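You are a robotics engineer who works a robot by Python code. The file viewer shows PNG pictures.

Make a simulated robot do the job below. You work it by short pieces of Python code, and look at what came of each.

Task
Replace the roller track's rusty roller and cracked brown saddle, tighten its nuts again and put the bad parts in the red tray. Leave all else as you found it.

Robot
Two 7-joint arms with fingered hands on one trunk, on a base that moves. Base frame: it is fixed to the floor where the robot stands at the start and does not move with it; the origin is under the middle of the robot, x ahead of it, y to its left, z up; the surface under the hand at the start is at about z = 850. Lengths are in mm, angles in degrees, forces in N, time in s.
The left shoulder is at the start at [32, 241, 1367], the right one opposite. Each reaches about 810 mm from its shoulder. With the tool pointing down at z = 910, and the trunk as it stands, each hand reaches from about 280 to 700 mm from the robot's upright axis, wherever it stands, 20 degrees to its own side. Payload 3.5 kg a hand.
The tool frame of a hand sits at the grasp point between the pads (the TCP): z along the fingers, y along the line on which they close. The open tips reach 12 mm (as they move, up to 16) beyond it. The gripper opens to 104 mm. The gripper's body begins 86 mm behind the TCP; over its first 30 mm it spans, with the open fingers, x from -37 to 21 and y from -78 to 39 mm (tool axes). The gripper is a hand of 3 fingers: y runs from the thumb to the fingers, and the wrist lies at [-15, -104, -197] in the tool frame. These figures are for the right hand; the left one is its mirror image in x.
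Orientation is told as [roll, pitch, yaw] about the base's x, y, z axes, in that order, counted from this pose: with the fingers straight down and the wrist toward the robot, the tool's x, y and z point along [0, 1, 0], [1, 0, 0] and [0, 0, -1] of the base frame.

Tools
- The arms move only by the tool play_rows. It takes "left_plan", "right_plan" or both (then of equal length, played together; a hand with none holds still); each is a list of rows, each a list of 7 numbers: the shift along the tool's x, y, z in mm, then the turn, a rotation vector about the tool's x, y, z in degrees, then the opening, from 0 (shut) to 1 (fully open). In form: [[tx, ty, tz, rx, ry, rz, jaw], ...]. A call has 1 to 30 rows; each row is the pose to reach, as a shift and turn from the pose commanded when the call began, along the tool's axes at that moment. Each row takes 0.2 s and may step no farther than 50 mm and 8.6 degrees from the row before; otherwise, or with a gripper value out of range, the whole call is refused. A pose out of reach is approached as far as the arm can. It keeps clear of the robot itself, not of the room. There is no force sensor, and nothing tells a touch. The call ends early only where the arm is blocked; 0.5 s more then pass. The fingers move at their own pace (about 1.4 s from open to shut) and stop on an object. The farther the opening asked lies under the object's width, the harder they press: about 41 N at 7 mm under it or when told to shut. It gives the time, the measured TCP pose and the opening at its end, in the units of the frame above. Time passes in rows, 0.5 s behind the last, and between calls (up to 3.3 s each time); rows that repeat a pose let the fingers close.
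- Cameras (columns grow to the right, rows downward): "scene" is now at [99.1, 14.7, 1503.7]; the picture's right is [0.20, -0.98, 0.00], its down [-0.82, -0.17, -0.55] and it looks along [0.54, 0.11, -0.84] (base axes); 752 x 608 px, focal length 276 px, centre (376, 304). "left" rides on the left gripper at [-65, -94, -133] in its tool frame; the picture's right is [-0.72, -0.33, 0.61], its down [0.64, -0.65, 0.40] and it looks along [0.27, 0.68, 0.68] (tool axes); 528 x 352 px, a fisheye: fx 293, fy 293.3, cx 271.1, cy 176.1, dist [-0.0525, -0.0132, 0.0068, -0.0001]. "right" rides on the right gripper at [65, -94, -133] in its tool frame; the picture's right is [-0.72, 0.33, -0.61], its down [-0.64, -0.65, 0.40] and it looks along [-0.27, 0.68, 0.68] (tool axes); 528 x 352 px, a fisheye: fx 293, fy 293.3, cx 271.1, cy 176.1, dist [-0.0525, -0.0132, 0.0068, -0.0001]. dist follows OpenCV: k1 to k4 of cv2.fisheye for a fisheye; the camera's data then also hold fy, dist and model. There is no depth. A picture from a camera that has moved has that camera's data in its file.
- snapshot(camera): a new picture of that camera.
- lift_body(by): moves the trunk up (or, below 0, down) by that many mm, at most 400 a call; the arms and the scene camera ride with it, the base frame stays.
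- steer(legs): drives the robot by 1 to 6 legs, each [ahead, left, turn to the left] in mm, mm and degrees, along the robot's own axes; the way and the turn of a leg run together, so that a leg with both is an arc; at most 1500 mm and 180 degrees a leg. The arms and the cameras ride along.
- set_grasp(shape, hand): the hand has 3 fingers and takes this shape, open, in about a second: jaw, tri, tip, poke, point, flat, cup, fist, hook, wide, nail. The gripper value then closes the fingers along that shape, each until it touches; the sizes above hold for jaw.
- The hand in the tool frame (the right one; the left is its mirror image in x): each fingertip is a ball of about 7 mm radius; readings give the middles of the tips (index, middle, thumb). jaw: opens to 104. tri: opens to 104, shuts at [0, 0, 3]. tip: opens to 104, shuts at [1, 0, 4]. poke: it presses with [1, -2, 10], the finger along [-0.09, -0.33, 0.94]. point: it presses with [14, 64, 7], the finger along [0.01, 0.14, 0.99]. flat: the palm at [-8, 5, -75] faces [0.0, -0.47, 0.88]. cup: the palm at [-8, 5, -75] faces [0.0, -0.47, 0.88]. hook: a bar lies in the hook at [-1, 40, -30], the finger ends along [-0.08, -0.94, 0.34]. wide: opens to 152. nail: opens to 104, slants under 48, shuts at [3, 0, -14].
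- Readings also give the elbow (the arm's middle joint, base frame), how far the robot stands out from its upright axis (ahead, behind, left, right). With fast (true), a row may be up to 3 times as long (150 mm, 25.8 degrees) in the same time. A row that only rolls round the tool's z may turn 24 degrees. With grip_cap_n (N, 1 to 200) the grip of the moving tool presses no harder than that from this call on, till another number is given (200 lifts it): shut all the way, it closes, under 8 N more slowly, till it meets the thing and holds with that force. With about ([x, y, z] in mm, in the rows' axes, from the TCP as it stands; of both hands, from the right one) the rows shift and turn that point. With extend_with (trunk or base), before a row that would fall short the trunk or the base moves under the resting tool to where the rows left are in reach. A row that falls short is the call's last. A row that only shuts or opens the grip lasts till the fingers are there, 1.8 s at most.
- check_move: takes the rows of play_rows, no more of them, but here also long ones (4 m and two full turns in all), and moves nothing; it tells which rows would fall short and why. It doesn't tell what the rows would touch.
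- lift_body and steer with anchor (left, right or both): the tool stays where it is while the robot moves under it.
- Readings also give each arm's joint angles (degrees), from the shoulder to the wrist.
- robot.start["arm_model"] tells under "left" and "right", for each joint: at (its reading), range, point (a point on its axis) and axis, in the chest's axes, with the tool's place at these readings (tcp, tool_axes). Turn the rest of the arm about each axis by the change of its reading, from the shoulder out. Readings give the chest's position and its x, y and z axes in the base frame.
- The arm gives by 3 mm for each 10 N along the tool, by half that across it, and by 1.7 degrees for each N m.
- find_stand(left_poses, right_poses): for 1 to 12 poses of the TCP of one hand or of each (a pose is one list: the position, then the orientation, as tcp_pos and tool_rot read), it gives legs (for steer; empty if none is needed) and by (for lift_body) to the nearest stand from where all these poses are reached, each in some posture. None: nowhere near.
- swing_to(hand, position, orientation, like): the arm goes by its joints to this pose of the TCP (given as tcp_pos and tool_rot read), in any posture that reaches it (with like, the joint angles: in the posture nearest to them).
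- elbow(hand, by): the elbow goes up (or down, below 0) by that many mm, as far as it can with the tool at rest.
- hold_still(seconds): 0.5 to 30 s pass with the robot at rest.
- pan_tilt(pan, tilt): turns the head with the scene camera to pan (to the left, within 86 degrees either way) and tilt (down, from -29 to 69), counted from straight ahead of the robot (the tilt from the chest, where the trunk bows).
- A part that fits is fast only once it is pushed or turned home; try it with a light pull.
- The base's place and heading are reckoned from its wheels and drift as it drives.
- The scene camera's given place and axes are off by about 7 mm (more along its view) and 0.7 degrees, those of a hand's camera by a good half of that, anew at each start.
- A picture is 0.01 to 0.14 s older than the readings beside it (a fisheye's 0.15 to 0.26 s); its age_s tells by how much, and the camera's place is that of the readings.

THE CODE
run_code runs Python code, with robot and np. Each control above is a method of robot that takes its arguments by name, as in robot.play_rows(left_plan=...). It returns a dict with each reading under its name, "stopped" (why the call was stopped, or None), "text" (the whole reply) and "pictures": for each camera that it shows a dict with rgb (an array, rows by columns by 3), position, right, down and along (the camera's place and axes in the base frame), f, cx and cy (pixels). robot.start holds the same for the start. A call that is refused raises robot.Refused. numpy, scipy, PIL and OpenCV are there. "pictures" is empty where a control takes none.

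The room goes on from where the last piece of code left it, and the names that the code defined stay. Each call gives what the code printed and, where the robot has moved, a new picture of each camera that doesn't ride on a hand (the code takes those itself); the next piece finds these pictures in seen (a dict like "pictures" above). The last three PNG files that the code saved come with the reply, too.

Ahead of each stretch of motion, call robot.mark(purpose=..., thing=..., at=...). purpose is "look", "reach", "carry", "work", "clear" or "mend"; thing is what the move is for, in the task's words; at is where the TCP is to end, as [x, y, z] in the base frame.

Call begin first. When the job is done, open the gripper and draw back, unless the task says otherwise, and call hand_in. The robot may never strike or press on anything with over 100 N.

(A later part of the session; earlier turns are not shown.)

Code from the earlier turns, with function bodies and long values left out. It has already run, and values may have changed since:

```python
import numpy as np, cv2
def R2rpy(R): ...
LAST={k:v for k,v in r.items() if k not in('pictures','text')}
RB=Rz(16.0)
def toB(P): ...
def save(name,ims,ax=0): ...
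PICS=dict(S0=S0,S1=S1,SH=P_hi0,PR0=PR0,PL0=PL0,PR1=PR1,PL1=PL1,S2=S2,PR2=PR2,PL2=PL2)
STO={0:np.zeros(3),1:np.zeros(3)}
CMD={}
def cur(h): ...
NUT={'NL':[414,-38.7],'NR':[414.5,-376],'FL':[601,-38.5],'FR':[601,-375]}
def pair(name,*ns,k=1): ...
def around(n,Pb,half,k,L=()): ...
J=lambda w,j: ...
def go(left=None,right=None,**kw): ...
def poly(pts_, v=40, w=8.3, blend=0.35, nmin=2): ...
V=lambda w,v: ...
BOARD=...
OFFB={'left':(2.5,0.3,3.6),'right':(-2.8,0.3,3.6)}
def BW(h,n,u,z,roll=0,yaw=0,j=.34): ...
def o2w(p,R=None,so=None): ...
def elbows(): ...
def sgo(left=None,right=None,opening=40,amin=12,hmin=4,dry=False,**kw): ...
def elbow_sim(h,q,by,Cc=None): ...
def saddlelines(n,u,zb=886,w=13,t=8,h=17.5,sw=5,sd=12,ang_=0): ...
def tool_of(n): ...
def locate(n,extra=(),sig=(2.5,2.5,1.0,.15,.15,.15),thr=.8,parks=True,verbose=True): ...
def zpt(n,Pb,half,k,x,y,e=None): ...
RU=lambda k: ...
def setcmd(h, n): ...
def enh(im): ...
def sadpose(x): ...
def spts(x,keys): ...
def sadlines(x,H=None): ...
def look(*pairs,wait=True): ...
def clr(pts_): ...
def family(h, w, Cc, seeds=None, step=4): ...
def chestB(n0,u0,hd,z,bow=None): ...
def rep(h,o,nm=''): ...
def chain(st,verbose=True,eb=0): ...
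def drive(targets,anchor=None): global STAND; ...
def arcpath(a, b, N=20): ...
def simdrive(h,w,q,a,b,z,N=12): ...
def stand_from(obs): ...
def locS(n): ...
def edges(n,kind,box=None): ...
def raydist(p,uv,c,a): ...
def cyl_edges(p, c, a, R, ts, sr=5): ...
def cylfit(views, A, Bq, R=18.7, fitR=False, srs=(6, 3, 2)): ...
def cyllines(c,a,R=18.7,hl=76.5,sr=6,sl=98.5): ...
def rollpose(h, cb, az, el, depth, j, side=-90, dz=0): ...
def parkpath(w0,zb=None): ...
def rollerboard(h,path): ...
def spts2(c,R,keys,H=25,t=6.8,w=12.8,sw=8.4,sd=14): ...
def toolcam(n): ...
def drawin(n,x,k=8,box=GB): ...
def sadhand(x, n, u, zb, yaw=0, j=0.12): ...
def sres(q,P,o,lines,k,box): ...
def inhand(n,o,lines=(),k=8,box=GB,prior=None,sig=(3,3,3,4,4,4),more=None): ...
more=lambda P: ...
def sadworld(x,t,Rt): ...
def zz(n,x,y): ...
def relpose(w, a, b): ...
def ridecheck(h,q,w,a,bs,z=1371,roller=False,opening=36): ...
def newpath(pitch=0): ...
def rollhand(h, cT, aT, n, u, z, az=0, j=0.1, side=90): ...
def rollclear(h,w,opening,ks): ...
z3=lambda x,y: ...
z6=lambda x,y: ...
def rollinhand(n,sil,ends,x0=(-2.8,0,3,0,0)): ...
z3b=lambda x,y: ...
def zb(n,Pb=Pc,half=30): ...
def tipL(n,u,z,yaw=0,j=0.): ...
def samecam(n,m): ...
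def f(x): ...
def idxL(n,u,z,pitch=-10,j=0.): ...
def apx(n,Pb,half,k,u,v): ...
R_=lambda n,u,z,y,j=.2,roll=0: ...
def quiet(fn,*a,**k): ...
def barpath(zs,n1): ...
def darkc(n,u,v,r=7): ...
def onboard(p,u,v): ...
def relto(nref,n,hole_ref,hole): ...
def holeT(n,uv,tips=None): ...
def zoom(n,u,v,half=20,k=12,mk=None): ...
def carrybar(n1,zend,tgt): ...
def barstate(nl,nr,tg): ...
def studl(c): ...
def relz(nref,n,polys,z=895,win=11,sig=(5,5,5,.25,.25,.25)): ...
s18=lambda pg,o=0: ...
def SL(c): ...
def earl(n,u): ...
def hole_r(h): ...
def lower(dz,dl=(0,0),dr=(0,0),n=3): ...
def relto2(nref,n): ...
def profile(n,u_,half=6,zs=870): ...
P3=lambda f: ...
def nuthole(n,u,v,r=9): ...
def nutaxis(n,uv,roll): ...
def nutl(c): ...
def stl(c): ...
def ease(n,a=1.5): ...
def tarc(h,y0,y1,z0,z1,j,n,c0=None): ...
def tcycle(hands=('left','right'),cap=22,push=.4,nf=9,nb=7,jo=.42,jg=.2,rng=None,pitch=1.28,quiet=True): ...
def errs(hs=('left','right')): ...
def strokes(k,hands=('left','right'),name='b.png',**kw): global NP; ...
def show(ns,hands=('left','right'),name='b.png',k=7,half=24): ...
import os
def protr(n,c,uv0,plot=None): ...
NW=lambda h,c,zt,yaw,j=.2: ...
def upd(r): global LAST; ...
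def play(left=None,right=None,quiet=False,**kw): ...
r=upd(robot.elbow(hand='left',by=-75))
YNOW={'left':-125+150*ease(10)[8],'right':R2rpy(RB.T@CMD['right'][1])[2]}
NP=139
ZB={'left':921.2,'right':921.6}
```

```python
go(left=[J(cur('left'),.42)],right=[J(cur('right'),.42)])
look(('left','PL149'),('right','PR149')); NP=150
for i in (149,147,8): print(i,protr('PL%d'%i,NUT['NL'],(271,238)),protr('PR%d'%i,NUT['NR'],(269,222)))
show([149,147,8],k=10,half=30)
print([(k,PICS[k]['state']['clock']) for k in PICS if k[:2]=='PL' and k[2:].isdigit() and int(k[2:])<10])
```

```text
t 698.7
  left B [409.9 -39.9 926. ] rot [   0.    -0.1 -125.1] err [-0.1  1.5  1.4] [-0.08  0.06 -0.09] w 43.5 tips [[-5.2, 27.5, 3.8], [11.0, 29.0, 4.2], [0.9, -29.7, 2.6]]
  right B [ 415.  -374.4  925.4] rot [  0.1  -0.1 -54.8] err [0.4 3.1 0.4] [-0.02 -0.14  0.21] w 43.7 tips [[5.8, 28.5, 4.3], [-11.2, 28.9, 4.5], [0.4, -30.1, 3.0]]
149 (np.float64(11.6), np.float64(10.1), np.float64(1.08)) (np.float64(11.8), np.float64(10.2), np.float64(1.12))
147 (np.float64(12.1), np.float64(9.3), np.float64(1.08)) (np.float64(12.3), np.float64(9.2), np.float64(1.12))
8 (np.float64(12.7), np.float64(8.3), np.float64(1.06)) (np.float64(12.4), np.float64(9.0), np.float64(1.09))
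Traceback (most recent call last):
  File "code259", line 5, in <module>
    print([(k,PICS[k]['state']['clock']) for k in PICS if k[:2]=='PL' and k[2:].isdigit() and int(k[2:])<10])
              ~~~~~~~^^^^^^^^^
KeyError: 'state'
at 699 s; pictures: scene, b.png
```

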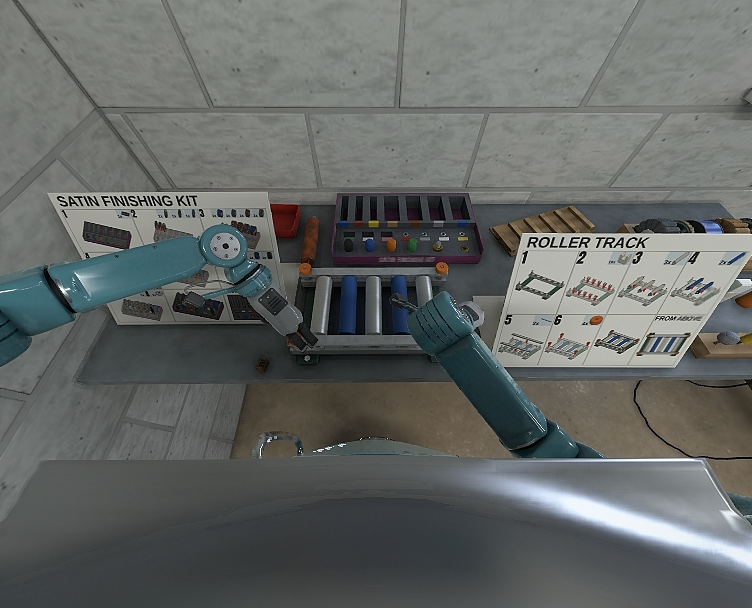

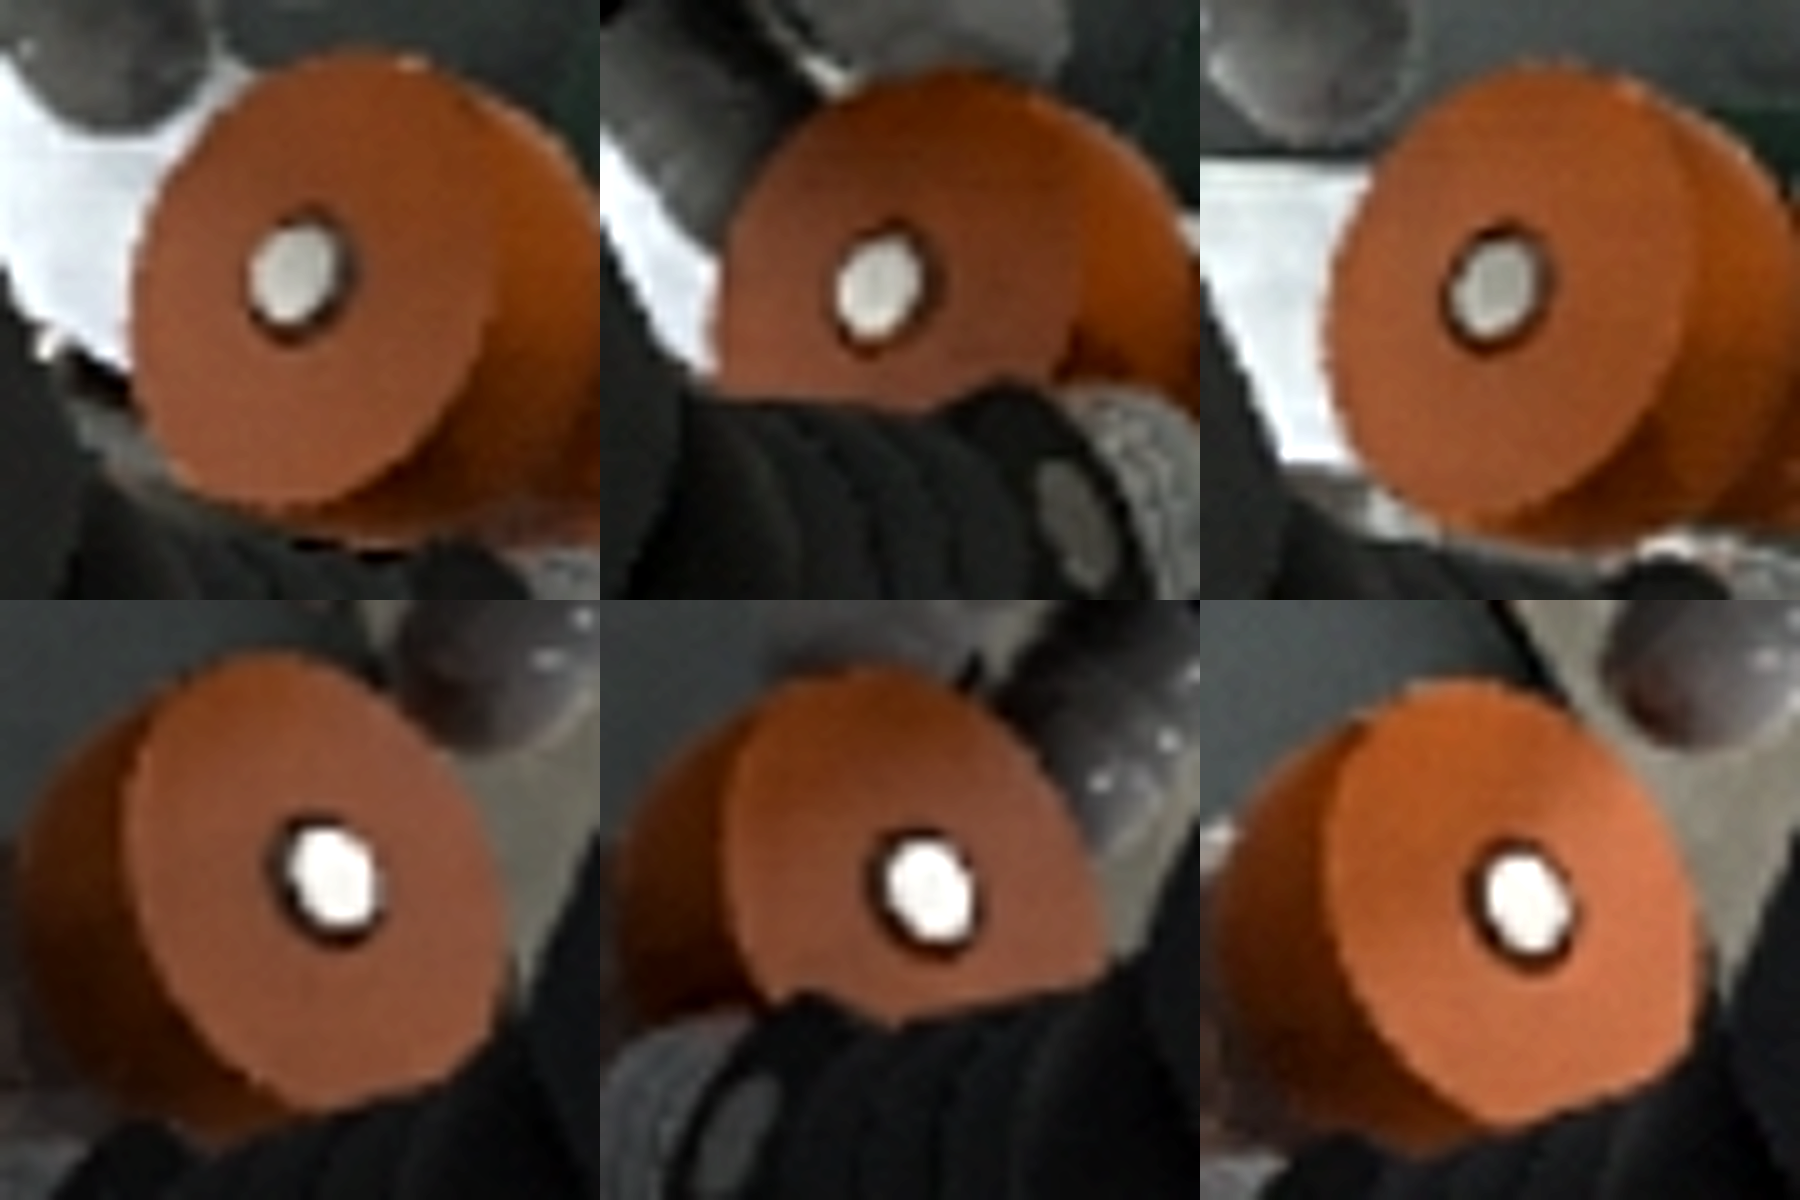

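```python
ZB={'left':921.0,'right':921.5}
tcycle(cap=24,push=0,jg=.2,nb=7,nf=11,rng={'left':(-35,-125),'right':(35,-55)},pitch=.6)
look(('left','PL150'),('right','PR150'),wait=False); print(errs()); print(LAST['left_fingertips'],LAST['right_fingertips'])
go(left=[J(cur('left'),.42)],right=[J(cur('right'),.42)])
look(('left','PL151'),('right','PR151')); NP=152
for i in (151,149,147): print(i,protr('PL%d'%i,NUT['NL'],(271,238)),protr('PR%d'%i,NUT['NR'],(269,222)))
show([150,151,149],k=10,half=30)
for k_ in PICS:
    if k_[0]=='P' and k_[2:].isdigit() and int(k_[2:])<8:
        try:
            t_,Rt_=tool_of(k_); print(k_,toB(t_+Rt_@OFFB[PICS[k_]['cam']]).round(1),R2rpy(RB.T@Rt_).round(0))
        except Exception as e: print(k_,e)
```

```text
l e[-5.2  2.1 -0.2] rz -0.29 w 17.9 | r e[2.2 4.1 1.8] rz -0.19 w 21.4
[[-4.9, 15.0, 4.2], [10.0, 18.8, 3.7], [-11.3, -8.8, 1.3]] [[5.8, 16.1, 4.2], [-9.9, 20.1, 4.7], [1.1, -21.2, 2.8]]
t 705.7
  left B [410.  -39.5 924.8] rot [   0.     0.  -125.1] err [-0.   1.9  0.3] [ 0.    0.   -0.09] w 43.4 tips [[-5.7, 29.2, 4.3], [11.2, 29.1, 4.1], [-0.1, -29.7, 3.0]]
  right B [ 414.5 -375.1  925.6] rot [ -0.2   0.  -55. ] err [-0.1  2.4  0.6] [-0.11  0.16  0.01] w 42.8 tips [[6.2, 29.0, 3.9], [-10.5, 29.4, 3.4], [1.5, -30.6, 2.4]]
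151 (np.float64(12.0), np.float64(9.7), np.float64(1.09)) (np.float64(11.8), np.float64(9.9), np.float64(1.11))
149 (np.float64(11.6), np.float64(10.1), np.float64(1.08)) (np.float64(11.8), np.float64(10.2), np.float64(1.12))
147 (np.float64(12.1), np.float64(9.3), np.float64(1.08)) (np.float64(12.3), np.float64(9.2), np.float64(1.12))
PR0 'tool'
PL0 'tool'
PR1 [ 375.6 -236.9 1261.6] [ -0.   0. -16.]
PL1 [ 408.2   66.  1378. ] [ -0.   0. -16.]
PR2 [ 485.  -326.5 1262.6] [-0.  0. -0.]
PL2 [ 432.1  -27.7 1378.5] [-0. -0. -0.]
PR3 [ 413.3 -377.  1305.8] [  0.   0. -40.]
PL3 [ 415.6  -38.5 1316.9] [   0.    0. -130.]
PR4 [ 413.2 -376.6  986. ] [  0.   0. -40.]
PL4 [416.1 -38.1 996.7] [  -0.    0. -130.]
PR5 [ 413.3 -379.7  926.3] [ -0.  -0. -40.]
PL5 [412.5 -43.1 924.6] [  -0.    0. -130.]
PL6 [412.7 -41.7 922.9] [  -0.   -0. -130.]
PR6 [ 414.8 -376.7  925.4] [  0.  -0. -40.]
PL7 [411.6 -43.5 924.5] [-0.  0. 45.]
PR7 [ 411.4 -378.   925.5] [ 0.  0. 90.]
at 706 s; pictures: scene, b.png
```

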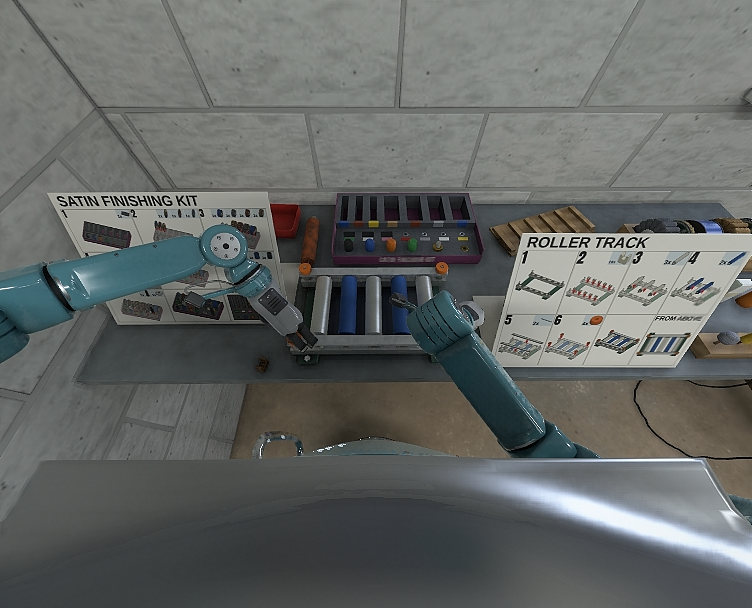

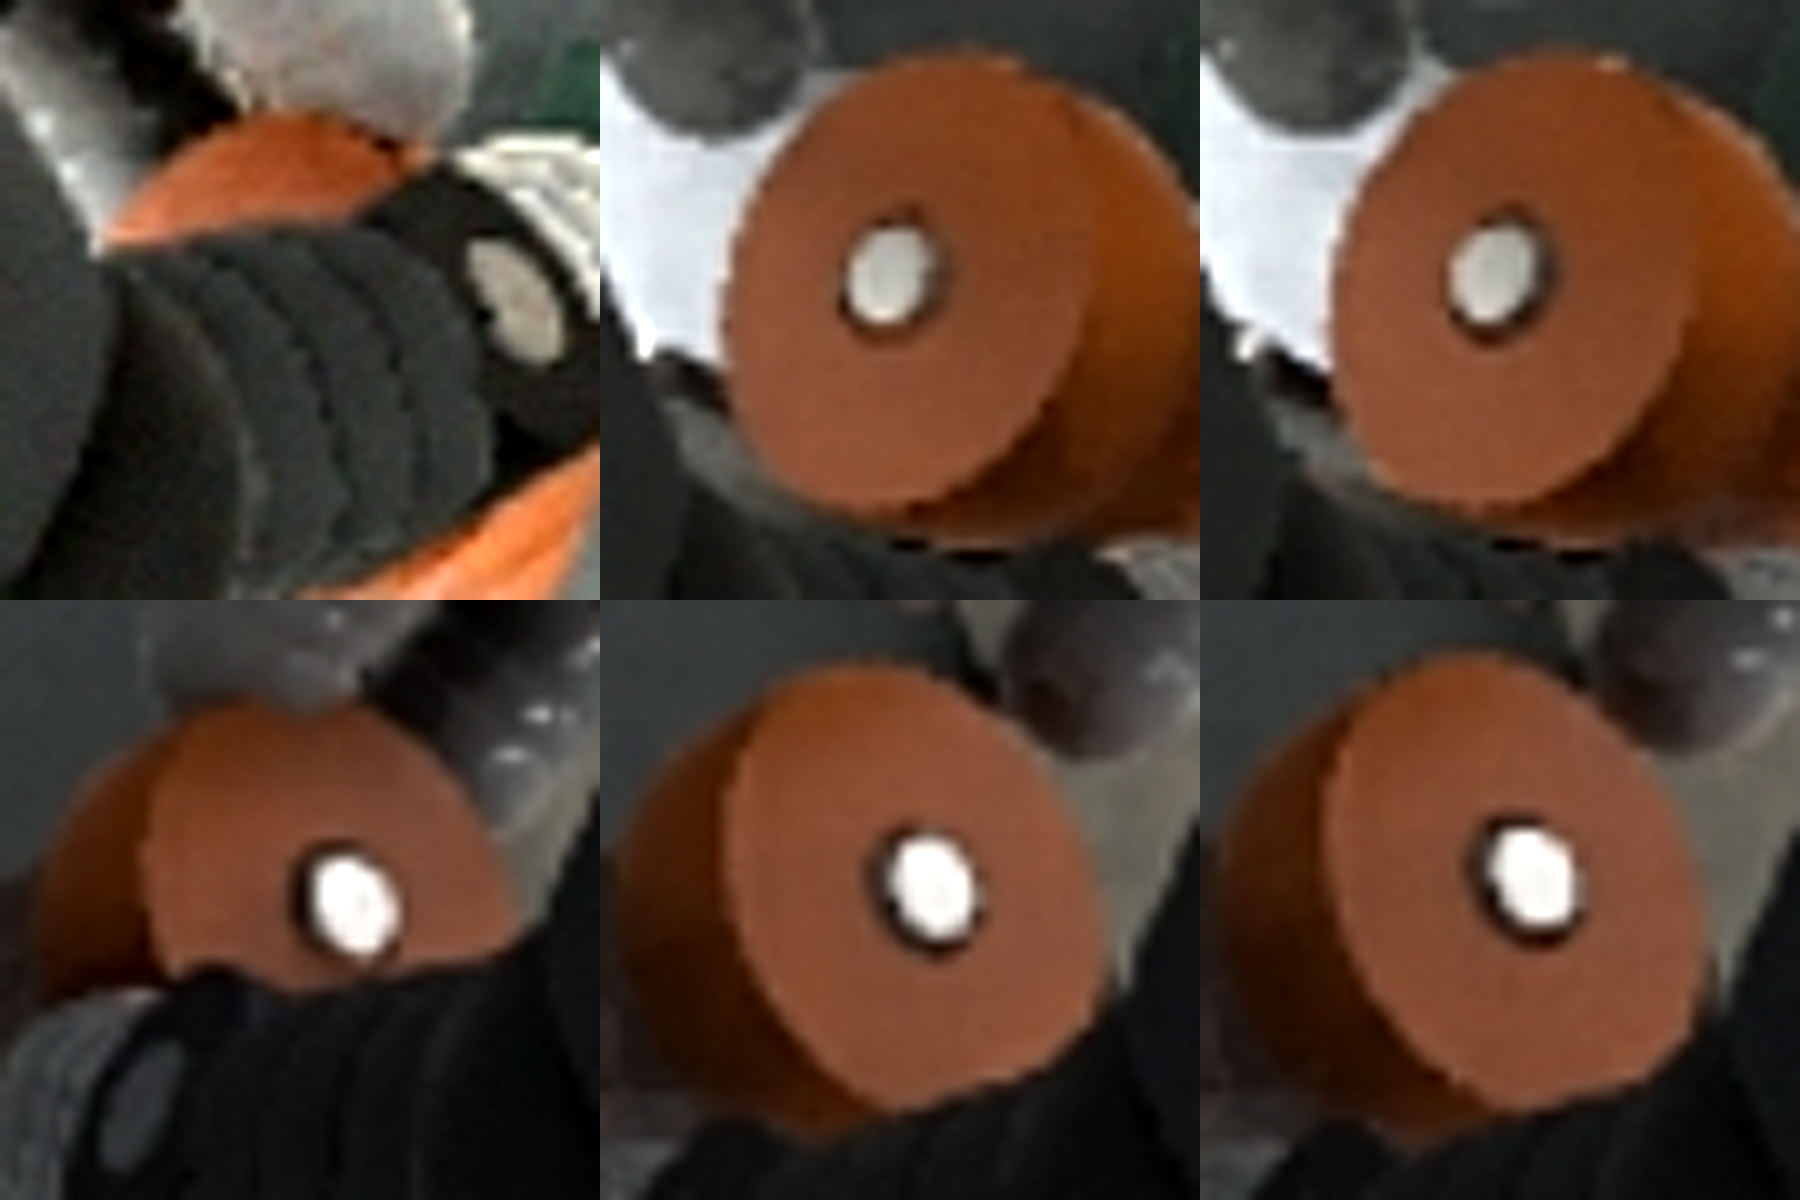

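```python
def protr2(n,c,uv0):
    # offset of the stud's bright top from the centre of the nut's top face outline, along the projected axis (px)
    return protr(n,c,uv0)
for i in (5,151,149): print(i,protr('PL%d'%i,NUT['NL'],(272,239)),protr('PR%d'%i,NUT['NR'],(268,223)))
show([5,151,149],k=10,half=30)
```

```text
5 (np.float64(12.0), np.float64(9.7), np.float64(1.06)) (np.float64(12.4), np.float64(9.7), np.float64(1.08))
151 (np.float64(12.0), np.float64(9.7), np.float64(1.09)) (np.float64(11.8), np.float64(9.9), np.float64(1.11))
149 (np.float64(11.6), np.float64(10.1), np.float64(1.08)) (np.float64(11.8), np.float64(10.2), np.float64(1.12))
at 706 s; pictures: b.png
```

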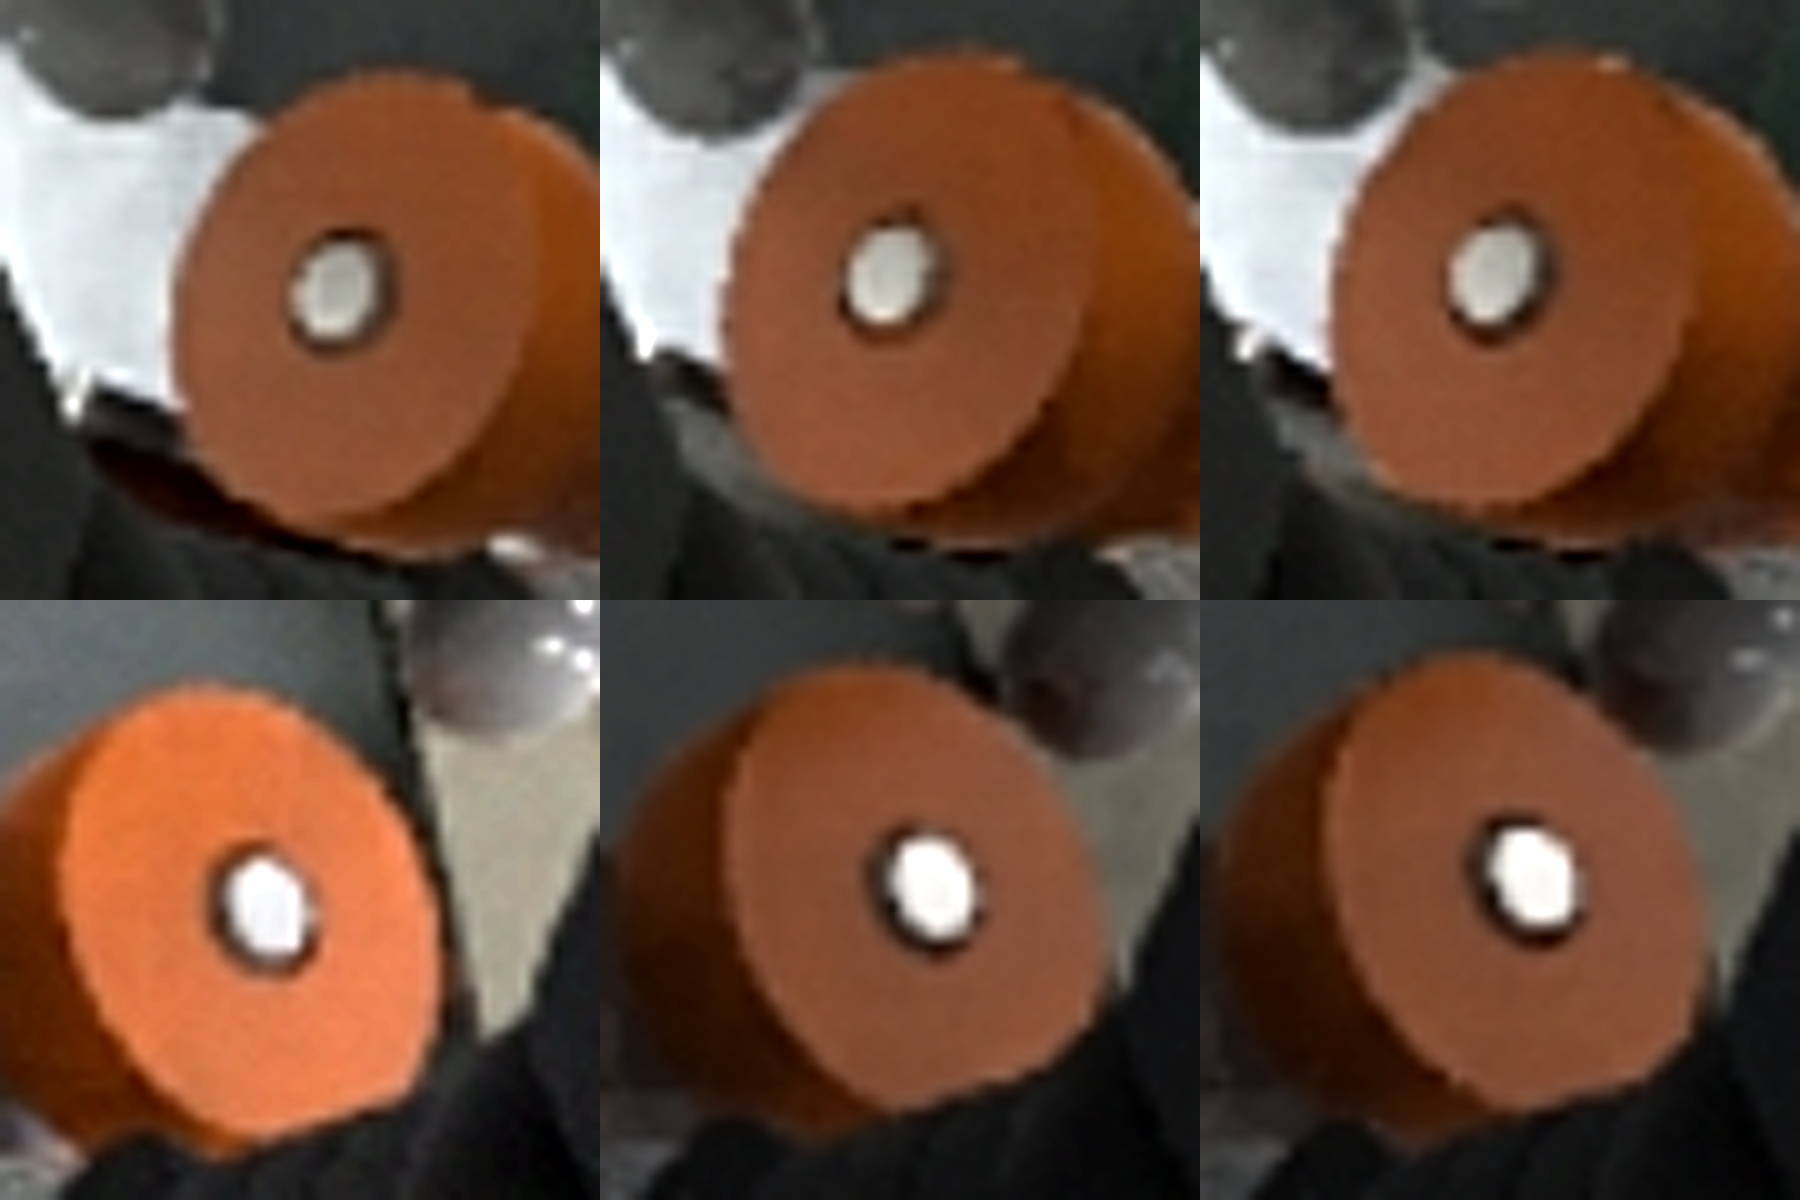

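```python
ZB['right']=921.5
tcycle(hands=('right',),cap=35,push=0,jg=.12,nb=4,nf=7,rng={'right':(-10,-55)},pitch=0)
look(('right','PR152'),wait=False); print(errs(['right']),LAST['right_fingertips'])
go(right=[J(cur('right'),.42)])
look(('right','PR153'),('scene','S153')); NP=154
for i in (153,151,149,5): print(i,protr('PR%d'%i,NUT['NR'],(269,222)))
show([152,153,151],hands=('right',),k=10,half=30)
```

```text
r e[6.2 9.  1. ] rz 0.71 w 14.5 [[6.5, 3.0, -1.1], [-14.0, 20.5, 5.6], [7.0, -3.5, -0.3]]
t 711.6
  right B [ 415.3 -375.7  925.8] rot [ -0.1  -0.1 -55.1] err [0.7 1.7 0.7] [-0.14  0.02 -0.09] w 45.7 tips [[6.3, 28.6, 4.1], [-10.4, 28.3, 4.1], [0.0, -31.3, 3.3]]
153 (np.float64(11.7), np.float64(10.1), np.float64(1.12))
151 (np.float64(11.8), np.float64(9.9), np.float64(1.11))
149 (np.float64(11.8), np.float64(10.2), np.float64(1.12))
5 (np.float64(12.4), np.float64(9.7), np.float64(1.08))
at 712 s; pictures: scene, b.png
```

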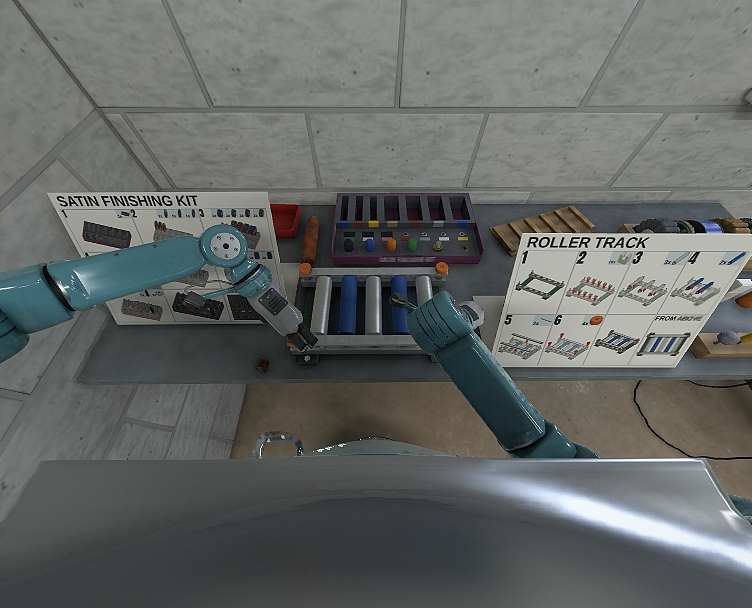

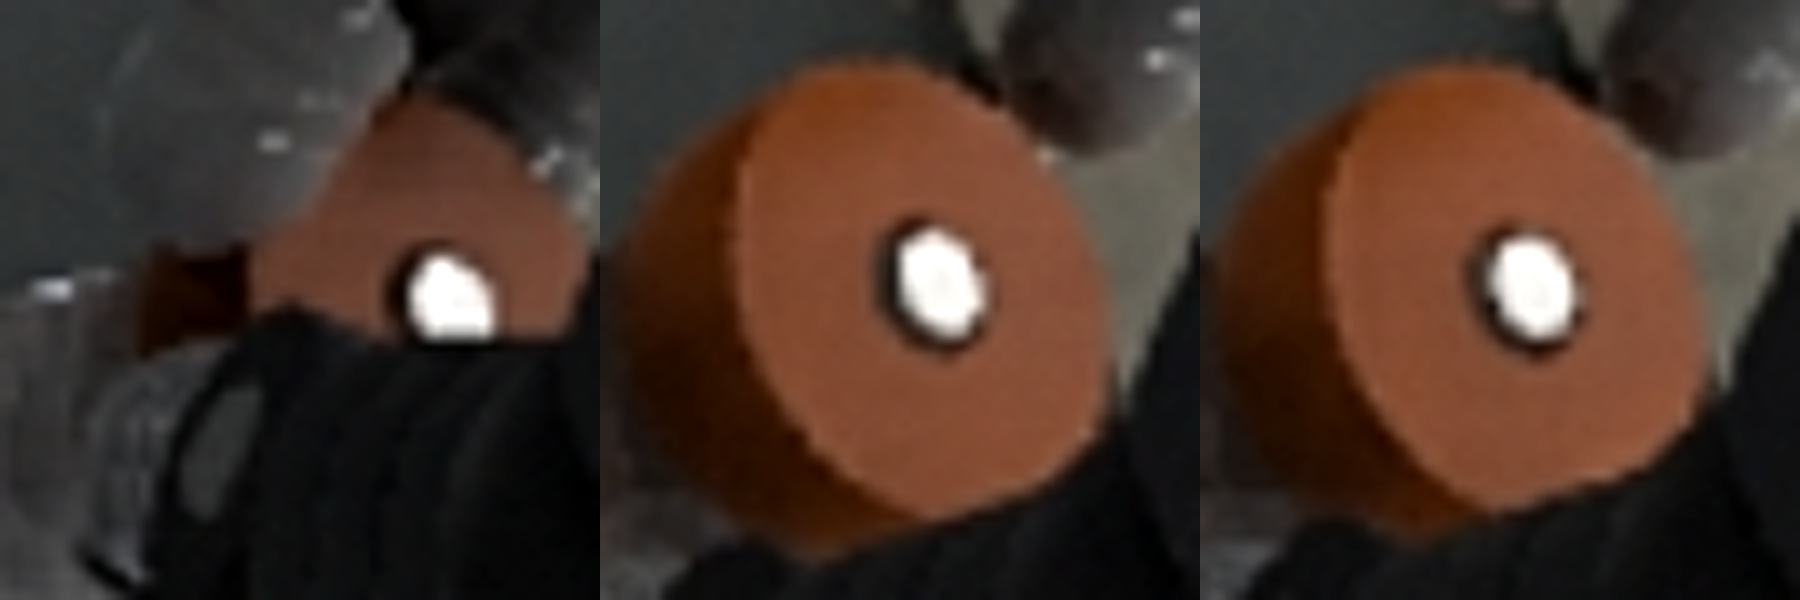

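```python
for k_,p_ in PICS.items():
    if k_[0]=='P' and 'state' in p_ and k_[2:].isdigit() and 52<=int(k_[2:])<=72 and k_[1]=='L':
        t_,Rt_=tool_of(k_); st=p_['state']; so=STO.get(p_['stand'],np.zeros(3)); x,y,hd=st['robot x, y, heading']
        print(k_,p_['stand'],'ball',toB(t_+Rt_@OFFB['left']).round(0),R2rpy(RB.T@Rt_).round(0),'q',np.round(st['left_joint angles']),'elb',toB(o2w(st['left_elbow'],so=so)).round(),'base',toB(o2w([x,y,0],so=so))[:2].round(),round(hd+so[2]-16),'z',st['chest position'][2],'R',toB(o2w(st['right_tcp_pos'],so=so)).round(),'w',st['left_width'])
print(BOARD)
pair('a.png','PL54','PL62',k=1.8); pair('b.png','PL63',k=3)
```

```text
PL52 2 ball [ 414. -273.  894.] [  0.   0. -90.] q [ 51.  -7. -81.  68.  60. -51. -22.] elb [ 325.   91. 1134.] base [ 63. -85.] 0 z 1327.4 R [ 318. -450. 1014.] w 19.8
PL53 2 ball [ 413. -273.  918.] [ -0.   0. -90.] q [ 58.  -6. -86.  72.  64. -50. -16.] elb [ 345.   95. 1157.] base [ 63. -85.] 0 z 1327.0 R [ 318. -450. 1014.] w 18.3
PL54 2 ball [374.  43. 868.] [-0.  0. -5.] q [ 28.  41. -80. 124.  -5. -79.  80.] elb [ 212.  333. 1109.] base [ 63. -85.] 0 z 1327.1 R [ 318. -450. 1014.] w 32.9
PL55 2 ball [505. -87. 936.] [ -0.  -0. -90.] q [ 64.  22. -83.  80.  88. -51. -41.] elb [ 357.  241. 1185.] base [ 63. -85.] 0 z 1327.0 R [ 318. -450. 1014.] w 41.5
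PL56 2 ball [504. -89. 934.] [ -0.  -0. -90.] q [ 64.  22. -83.  80.  88. -51. -41.] elb [ 357.  241. 1185.] base [ 63. -85.] 0 z 1327.0 R [ 318. -450. 1014.] w 41.5
PL57 2 ball [506. -86. 931.] [ -0.  -0. -90.] q [ 64.  22. -83.  80.  87. -51. -41.] elb [ 357.  241. 1185.] base [ 63. -85.] 0 z 1327.0 R [ 318. -450. 1014.] w 41.5
PL58 2 ball [506. -87. 941.] [ -0.  -0. -90.] q [ 64.  22. -83.  81.  88. -51. -40.] elb [ 359.  240. 1194.] base [ 63. -85.] 0 z 1327.7 R [ 318. -450. 1014.] w 29.5
PL59 4 ball [506. -88. 984.] [ -0.  -0. -91.] q [ 33.  66. -65. 128.  27. -52.  48.] elb [ 667.  249. 1249.] base [154. 158.] -67 z 1372.4 R [ -77. -225. 1058.] w 25.3
PL60 4 ball [477. -70. 933.] [-10.  -0. -52.] q [  49.   57. -100.  128.    0.  -71.  114.] elb [ 657.  194. 1241.] base [154. 158.] -67 z 1371.6 R [ 460. -269.  940.] w 53.0
PL61 4 ball [473. -76. 889.] [-11.  -0. -52.] q [  46.   52. -102.  119.   -4.  -67.  117.] elb [ 645.  182. 1220.] base [154. 158.] -67 z 1372.7 R [ 459. -270.  931.] w 24.7
PL62 4 ball [745. -27. 867.] [ -1.  -0. -90.] q [ 41.  69. -86.  73. 140. -14. -69.] elb [ 673.  251. 1273.] base [154. 158.] -67 z 1373.1 R [ 460. -270.  931.] w 24.5
PL63 4 ball [729. 231. 916.] [   0.   -0. -170.] q [  32.   86.  -87.   68.  144.  -67. -153.] elb [ 673.  317. 1330.] base [154. 158.] -67 z 1373.1 R [ 459. -270.  931.] w 40.8
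PL64 4 ball [731. 225. 868.] [   0.    0. -176.] q [  30.   76.  -86.   56.  141.  -69. -158.] elb [ 672.  291. 1284.] base [154. 158.] -67 z 1373.1 R [ 459. -270.  931.] w 33.2
PL65 4 ball [731. 225. 868.] [   0.    0. -176.] q [  30.   76.  -86.   56.  141.  -69. -158.] elb [ 669.  289. 1285.] base [154. 158.] -67 z 1373.1 R [ 459. -270.  931.] w 18.4
PL66 4 ball [732. 224. 900.] [   0.    0. -176.] q [  31.   82.  -85.   64.  139.  -69. -155.] elb [ 674.  305. 1317.] base [154. 158.] -67 z 1373.1 R [ 459. -270.  931.] w 17.9
PL67 4 ball [ 411. -270.  911.] [   0.   -4. -104.] q [ 54.  29. -86.  84.  33. -37.  37.] elb [ 587.   64. 1202.] base [154. 158.] -67 z 1372.8 R [ 286. -361.  958.] w 16.4
PL68 4 ball [ 410. -270.  899.] [  -0.   -2. -105.] q [ 55.  27. -88.  80.  38. -36.  34.] elb [ 580.   58. 1204.] base [154. 158.] -67 z 1372.8 R [ 286. -361.  958.] w 17.6
PL69 4 ball [ 410. -271.  894.] [  -0.   -2. -105.] q [ 54.  26. -88.  79.  38. -35.  33.] elb [ 577.   56. 1202.] base [154. 158.] -67 z 1372.7 R [ 286. -361.  958.] w 17.8
PL70 4 ball [ 411. -271.  896.] [  -0.   -2. -105.] q [ 55.  27. -88.  80.  38. -35.  33.] elb [ 578.   57. 1203.] base [154. 158.] -67 z 1372.6 R [ 286. -361.  958.] w 17.8
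PL71 4 ball [ 410. -270.  894.] [  -0.   -2. -105.] q [ 54.  26. -88.  80.  38. -35.  33.] elb [ 579.   59. 1199.] base [154. 158.] -67 z 1372.7 R [ 286. -361.  958.] w 38.9
PL72 5 ball [ 441.  -68. 1045.] [  0.  -0. -28.] q [ 57.  47. -82. 134.  29. -73.  60.] elb [ 303.  267. 1244.] base [  80. -172.] 0 z 1372.4 R [ 504. -276.  978.] w 37.5
{'L': (array([484., 852.]), array([ 634.4, 1115. ]), -6, 430), 'R': (array([364., 855.]), array([ 522., 1114.]), -900, -467)}
at 712 s; pictures: a.png, b.png
```

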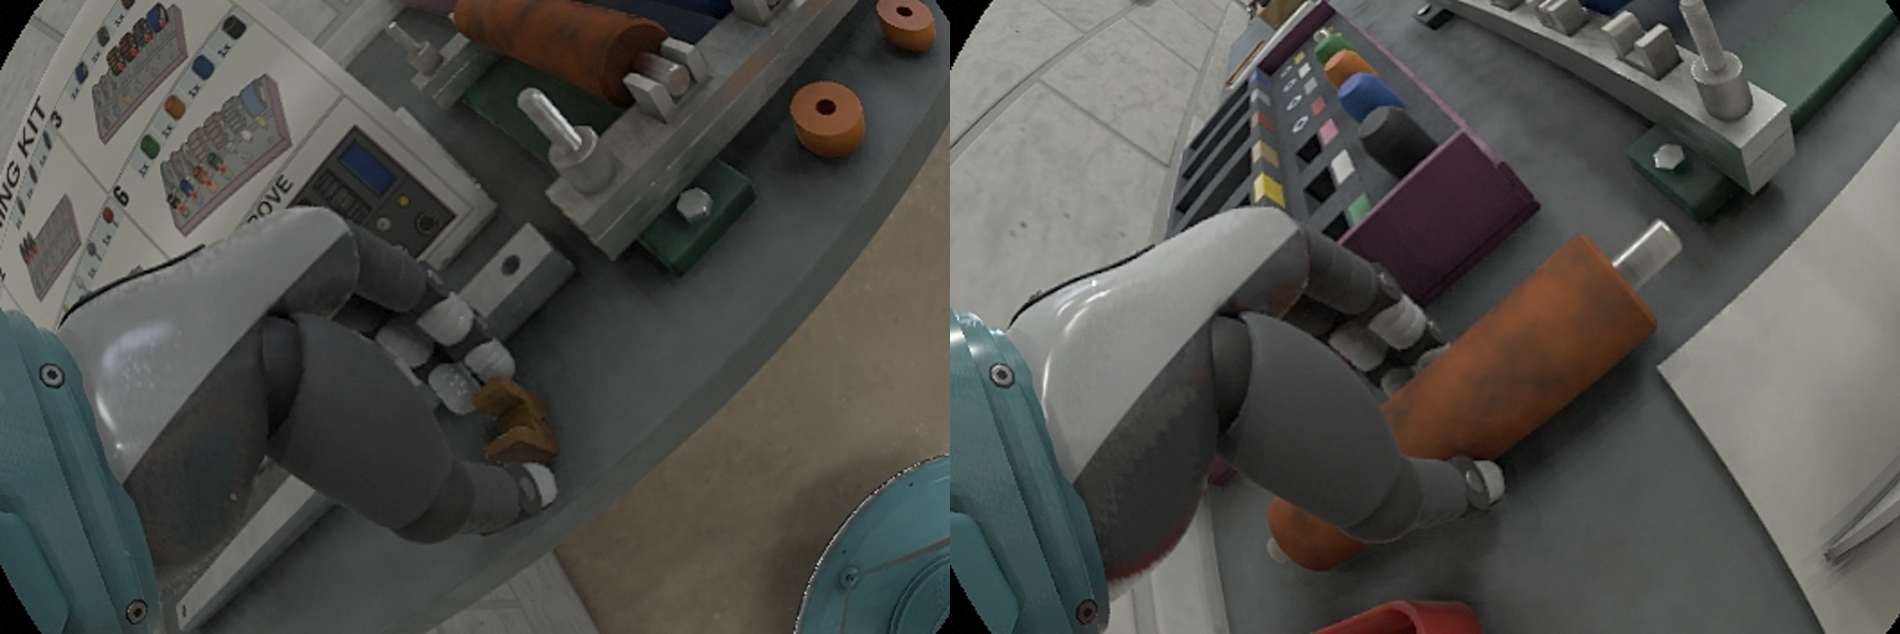

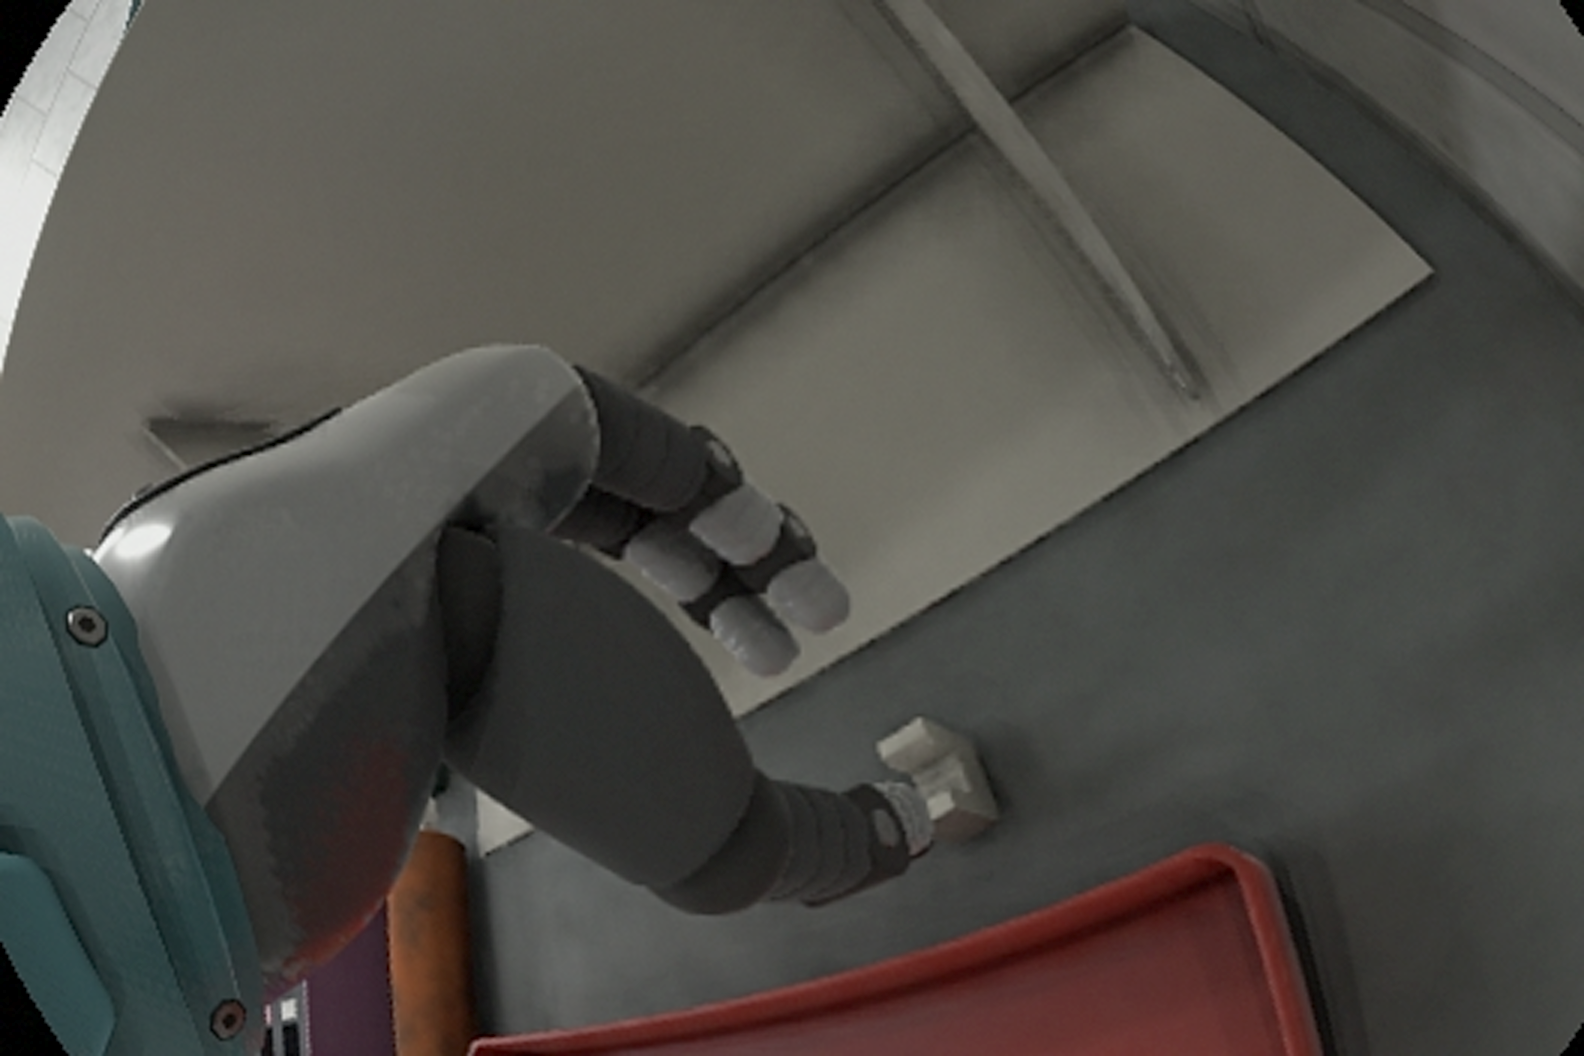

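```python
cl,cr=cur('left'),cur('right')
pl=poly([cl,V((cl[0]+[0,0,36],cl[1],.42),18),BW('left',380,20,955,0,-30,j=.36),V(BW('left',374,42,898,0,-5,j=.34),20)])
REST=BW('right',320,-430,1015,0,0,j=.42)
pr=poly([cr,V((cr[0]+[0,0,36],cr[1],.42),18),REST]); pr=pr+[pr[-1]]*(len(pl)-len(pr))
robot.mark(purpose='reach',thing='cracked brown saddle',at=BW('left',374,42,866,0,-5)[0].tolist())
sgo(left=pl,right=pr,opening=44)
look(('left','PL154'),('scene','S154'),('right','PR154'))
locate('PL154')
SLn=lambda n,u,a,zb=851.5:saddlelines(n,u,zb,12.6,7,25.3,8.4,14,90+a)
save('a.png',[around(k_,(374,42,865),36,12,SLn(374,42,-5)) for k_ in ('PL154','PL54')],1)
pair('b.png','PL154','PR154',k=1.8)
```

```text
arm left {'wallL': (75, 13), 'boardL': (97, 0)} ik err 0.2 end elbow [ 160.  299. 1202.] q [ 26.  68. -74. 132.   1. -61.  80.]
  hand left rows 18 board 0 (76.5, [-0.0, -30.0, 3.0]) wall 305
 arm right {} ik err 62.7 end elbow [ 236. -710. 1263.] q [ 70.  64. -99. 144.  33. -78.  87.]
  hand right rows 18 board 0 (33.5, [-13.0, 46.0, -42.0]) wall 473
  hands apart 162.0
CHECK right hand would fall short: row 7, 8, 9, 10, 11, 12, 13, 14, 15, 16, 17, 18 (row 7: joint 4 at its end (1 is at the shoulder); short by 17.0 mm and 8.0 degrees; the last pose is in reach with the trunk moved by 100.0 mm; with extend_with the robot looks for a place from which the rows are in reach)
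left fingertips at the last pose, as now bent (base frame): [[391.0, 145.0, 899.0], [388.0, 161.0, 899.0], [332.0, 139.0, 900.0]]
right fingertips at the last pose, as now bent (base frame): [[464.0, -303.0, 1015.0], [469.0, -319.0, 1015.0], [409.0, -325.0, 1016.0]]
Traceback (most recent call last):
  File "code264", line 6, in <module>
    sgo(left=pl,right=pr,opening=44)
    ~~~^^^^^^^^^^^^^^^^^^^^^^^^^^^^^
  File "code88", line 15, in sgo
    r=go(left,right,**kw); print(elbows()); return r
  File "code30", line 16, in go
    if not t.startswith('every'): print('CHECK',t); raise RuntimeError('check')
                                                    ^^^^^^^^^^^^^^^^^^^^^^^^^^^
RuntimeError: check
at 712 s; pictures: scene
```

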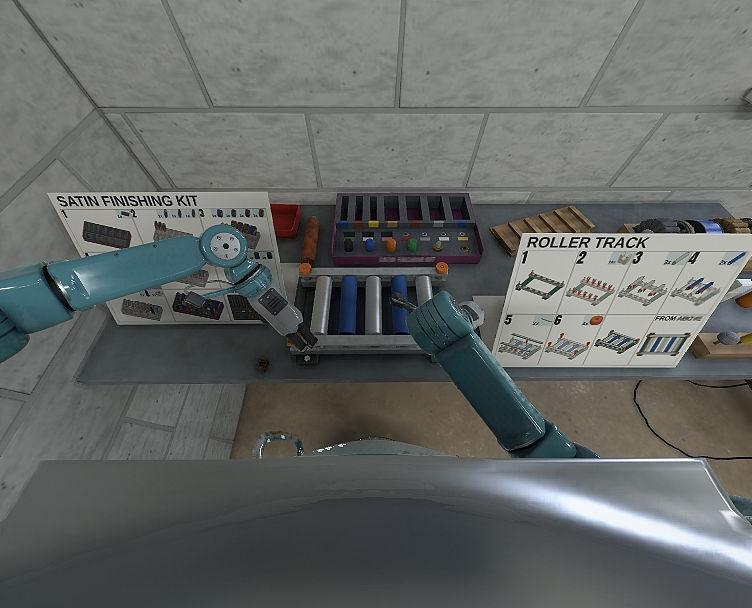

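```python
REST=BW('right',400,-365,975,0,-35,j=.42)
pr=poly([cr,V((cr[0]+[0,0,36],cr[1],.42),18),REST]); pr=pr+[pr[-1]]*(len(pl)-len(pr))
sgo(left=pl,right=pr,opening=44)
look(('left','PL154'),('scene','S154'),('right','PR154'))
locate('PL154')
SLn=lambda n,u,a,zb=851.5:saddlelines(n,u,zb,12.6,7,25.3,8.4,14,90+a)
save('a.png',[around(k_,(374,42,865),36,12,SLn(374,42,-5)) for k_ in ('PL154','PL54')],1)
pair('b.png','PL154','PR154',k=1.8)
```

```text
arm left {'wallL': (75, 13), 'boardL': (97, 0)} ik err 0.2 end elbow [ 160.  299. 1202.] q [ 26.  68. -74. 132.   1. -61.  80.]
  hand left rows 18 board 0 (76.5, [-0.0, -30.0, 3.0]) wall 305
 arm right {} ik err 0.2 end elbow [ 126. -468. 1028.] q [   4.    7.  -36.  131.  -31. -112.   56.]
  hand right rows 18 board 0 (33.5, [-13.0, 46.0, -42.0]) wall 473
  hands apart 161.0
t 716.2
  left B [374.2  40.4 901.8] rot [ 0.1 -0.1 -5.1] err [0.7 0.8 0.2] [ 0.09 -0.11 -0.09] w 36.4 tips [[-5.7, 24.5, 3.8], [11.0, 24.9, 3.9], [0.0, -24.9, 2.9]]
  right B [ 402.4 -360.   978.9] rot [ -0.1   0.1 -35.1] err [1.  2.5 0.3] [-0.02  0.14 -0.09] w 45.3 tips [[6.3, 28.6, 4.1], [-10.4, 28.3, 4.1], [0.7, -30.5, 3.1]]
{'left': [161.0, 302.0, 1203.0], 'right': [127.0, -465.0, 1029.0]}
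PL154 {'bL': 0.0, 'lb01': 0.1, 'lb12': 0.1} 
   true tool - reading [-1.2 -0.8 -0.1]  true - CMD [-0.1  0.9  0.8] [ 0.15 -0.05 -0.17] ball [373.9  42.9 898.8]
at 717 s; pictures: scene, a.png, b.png
```

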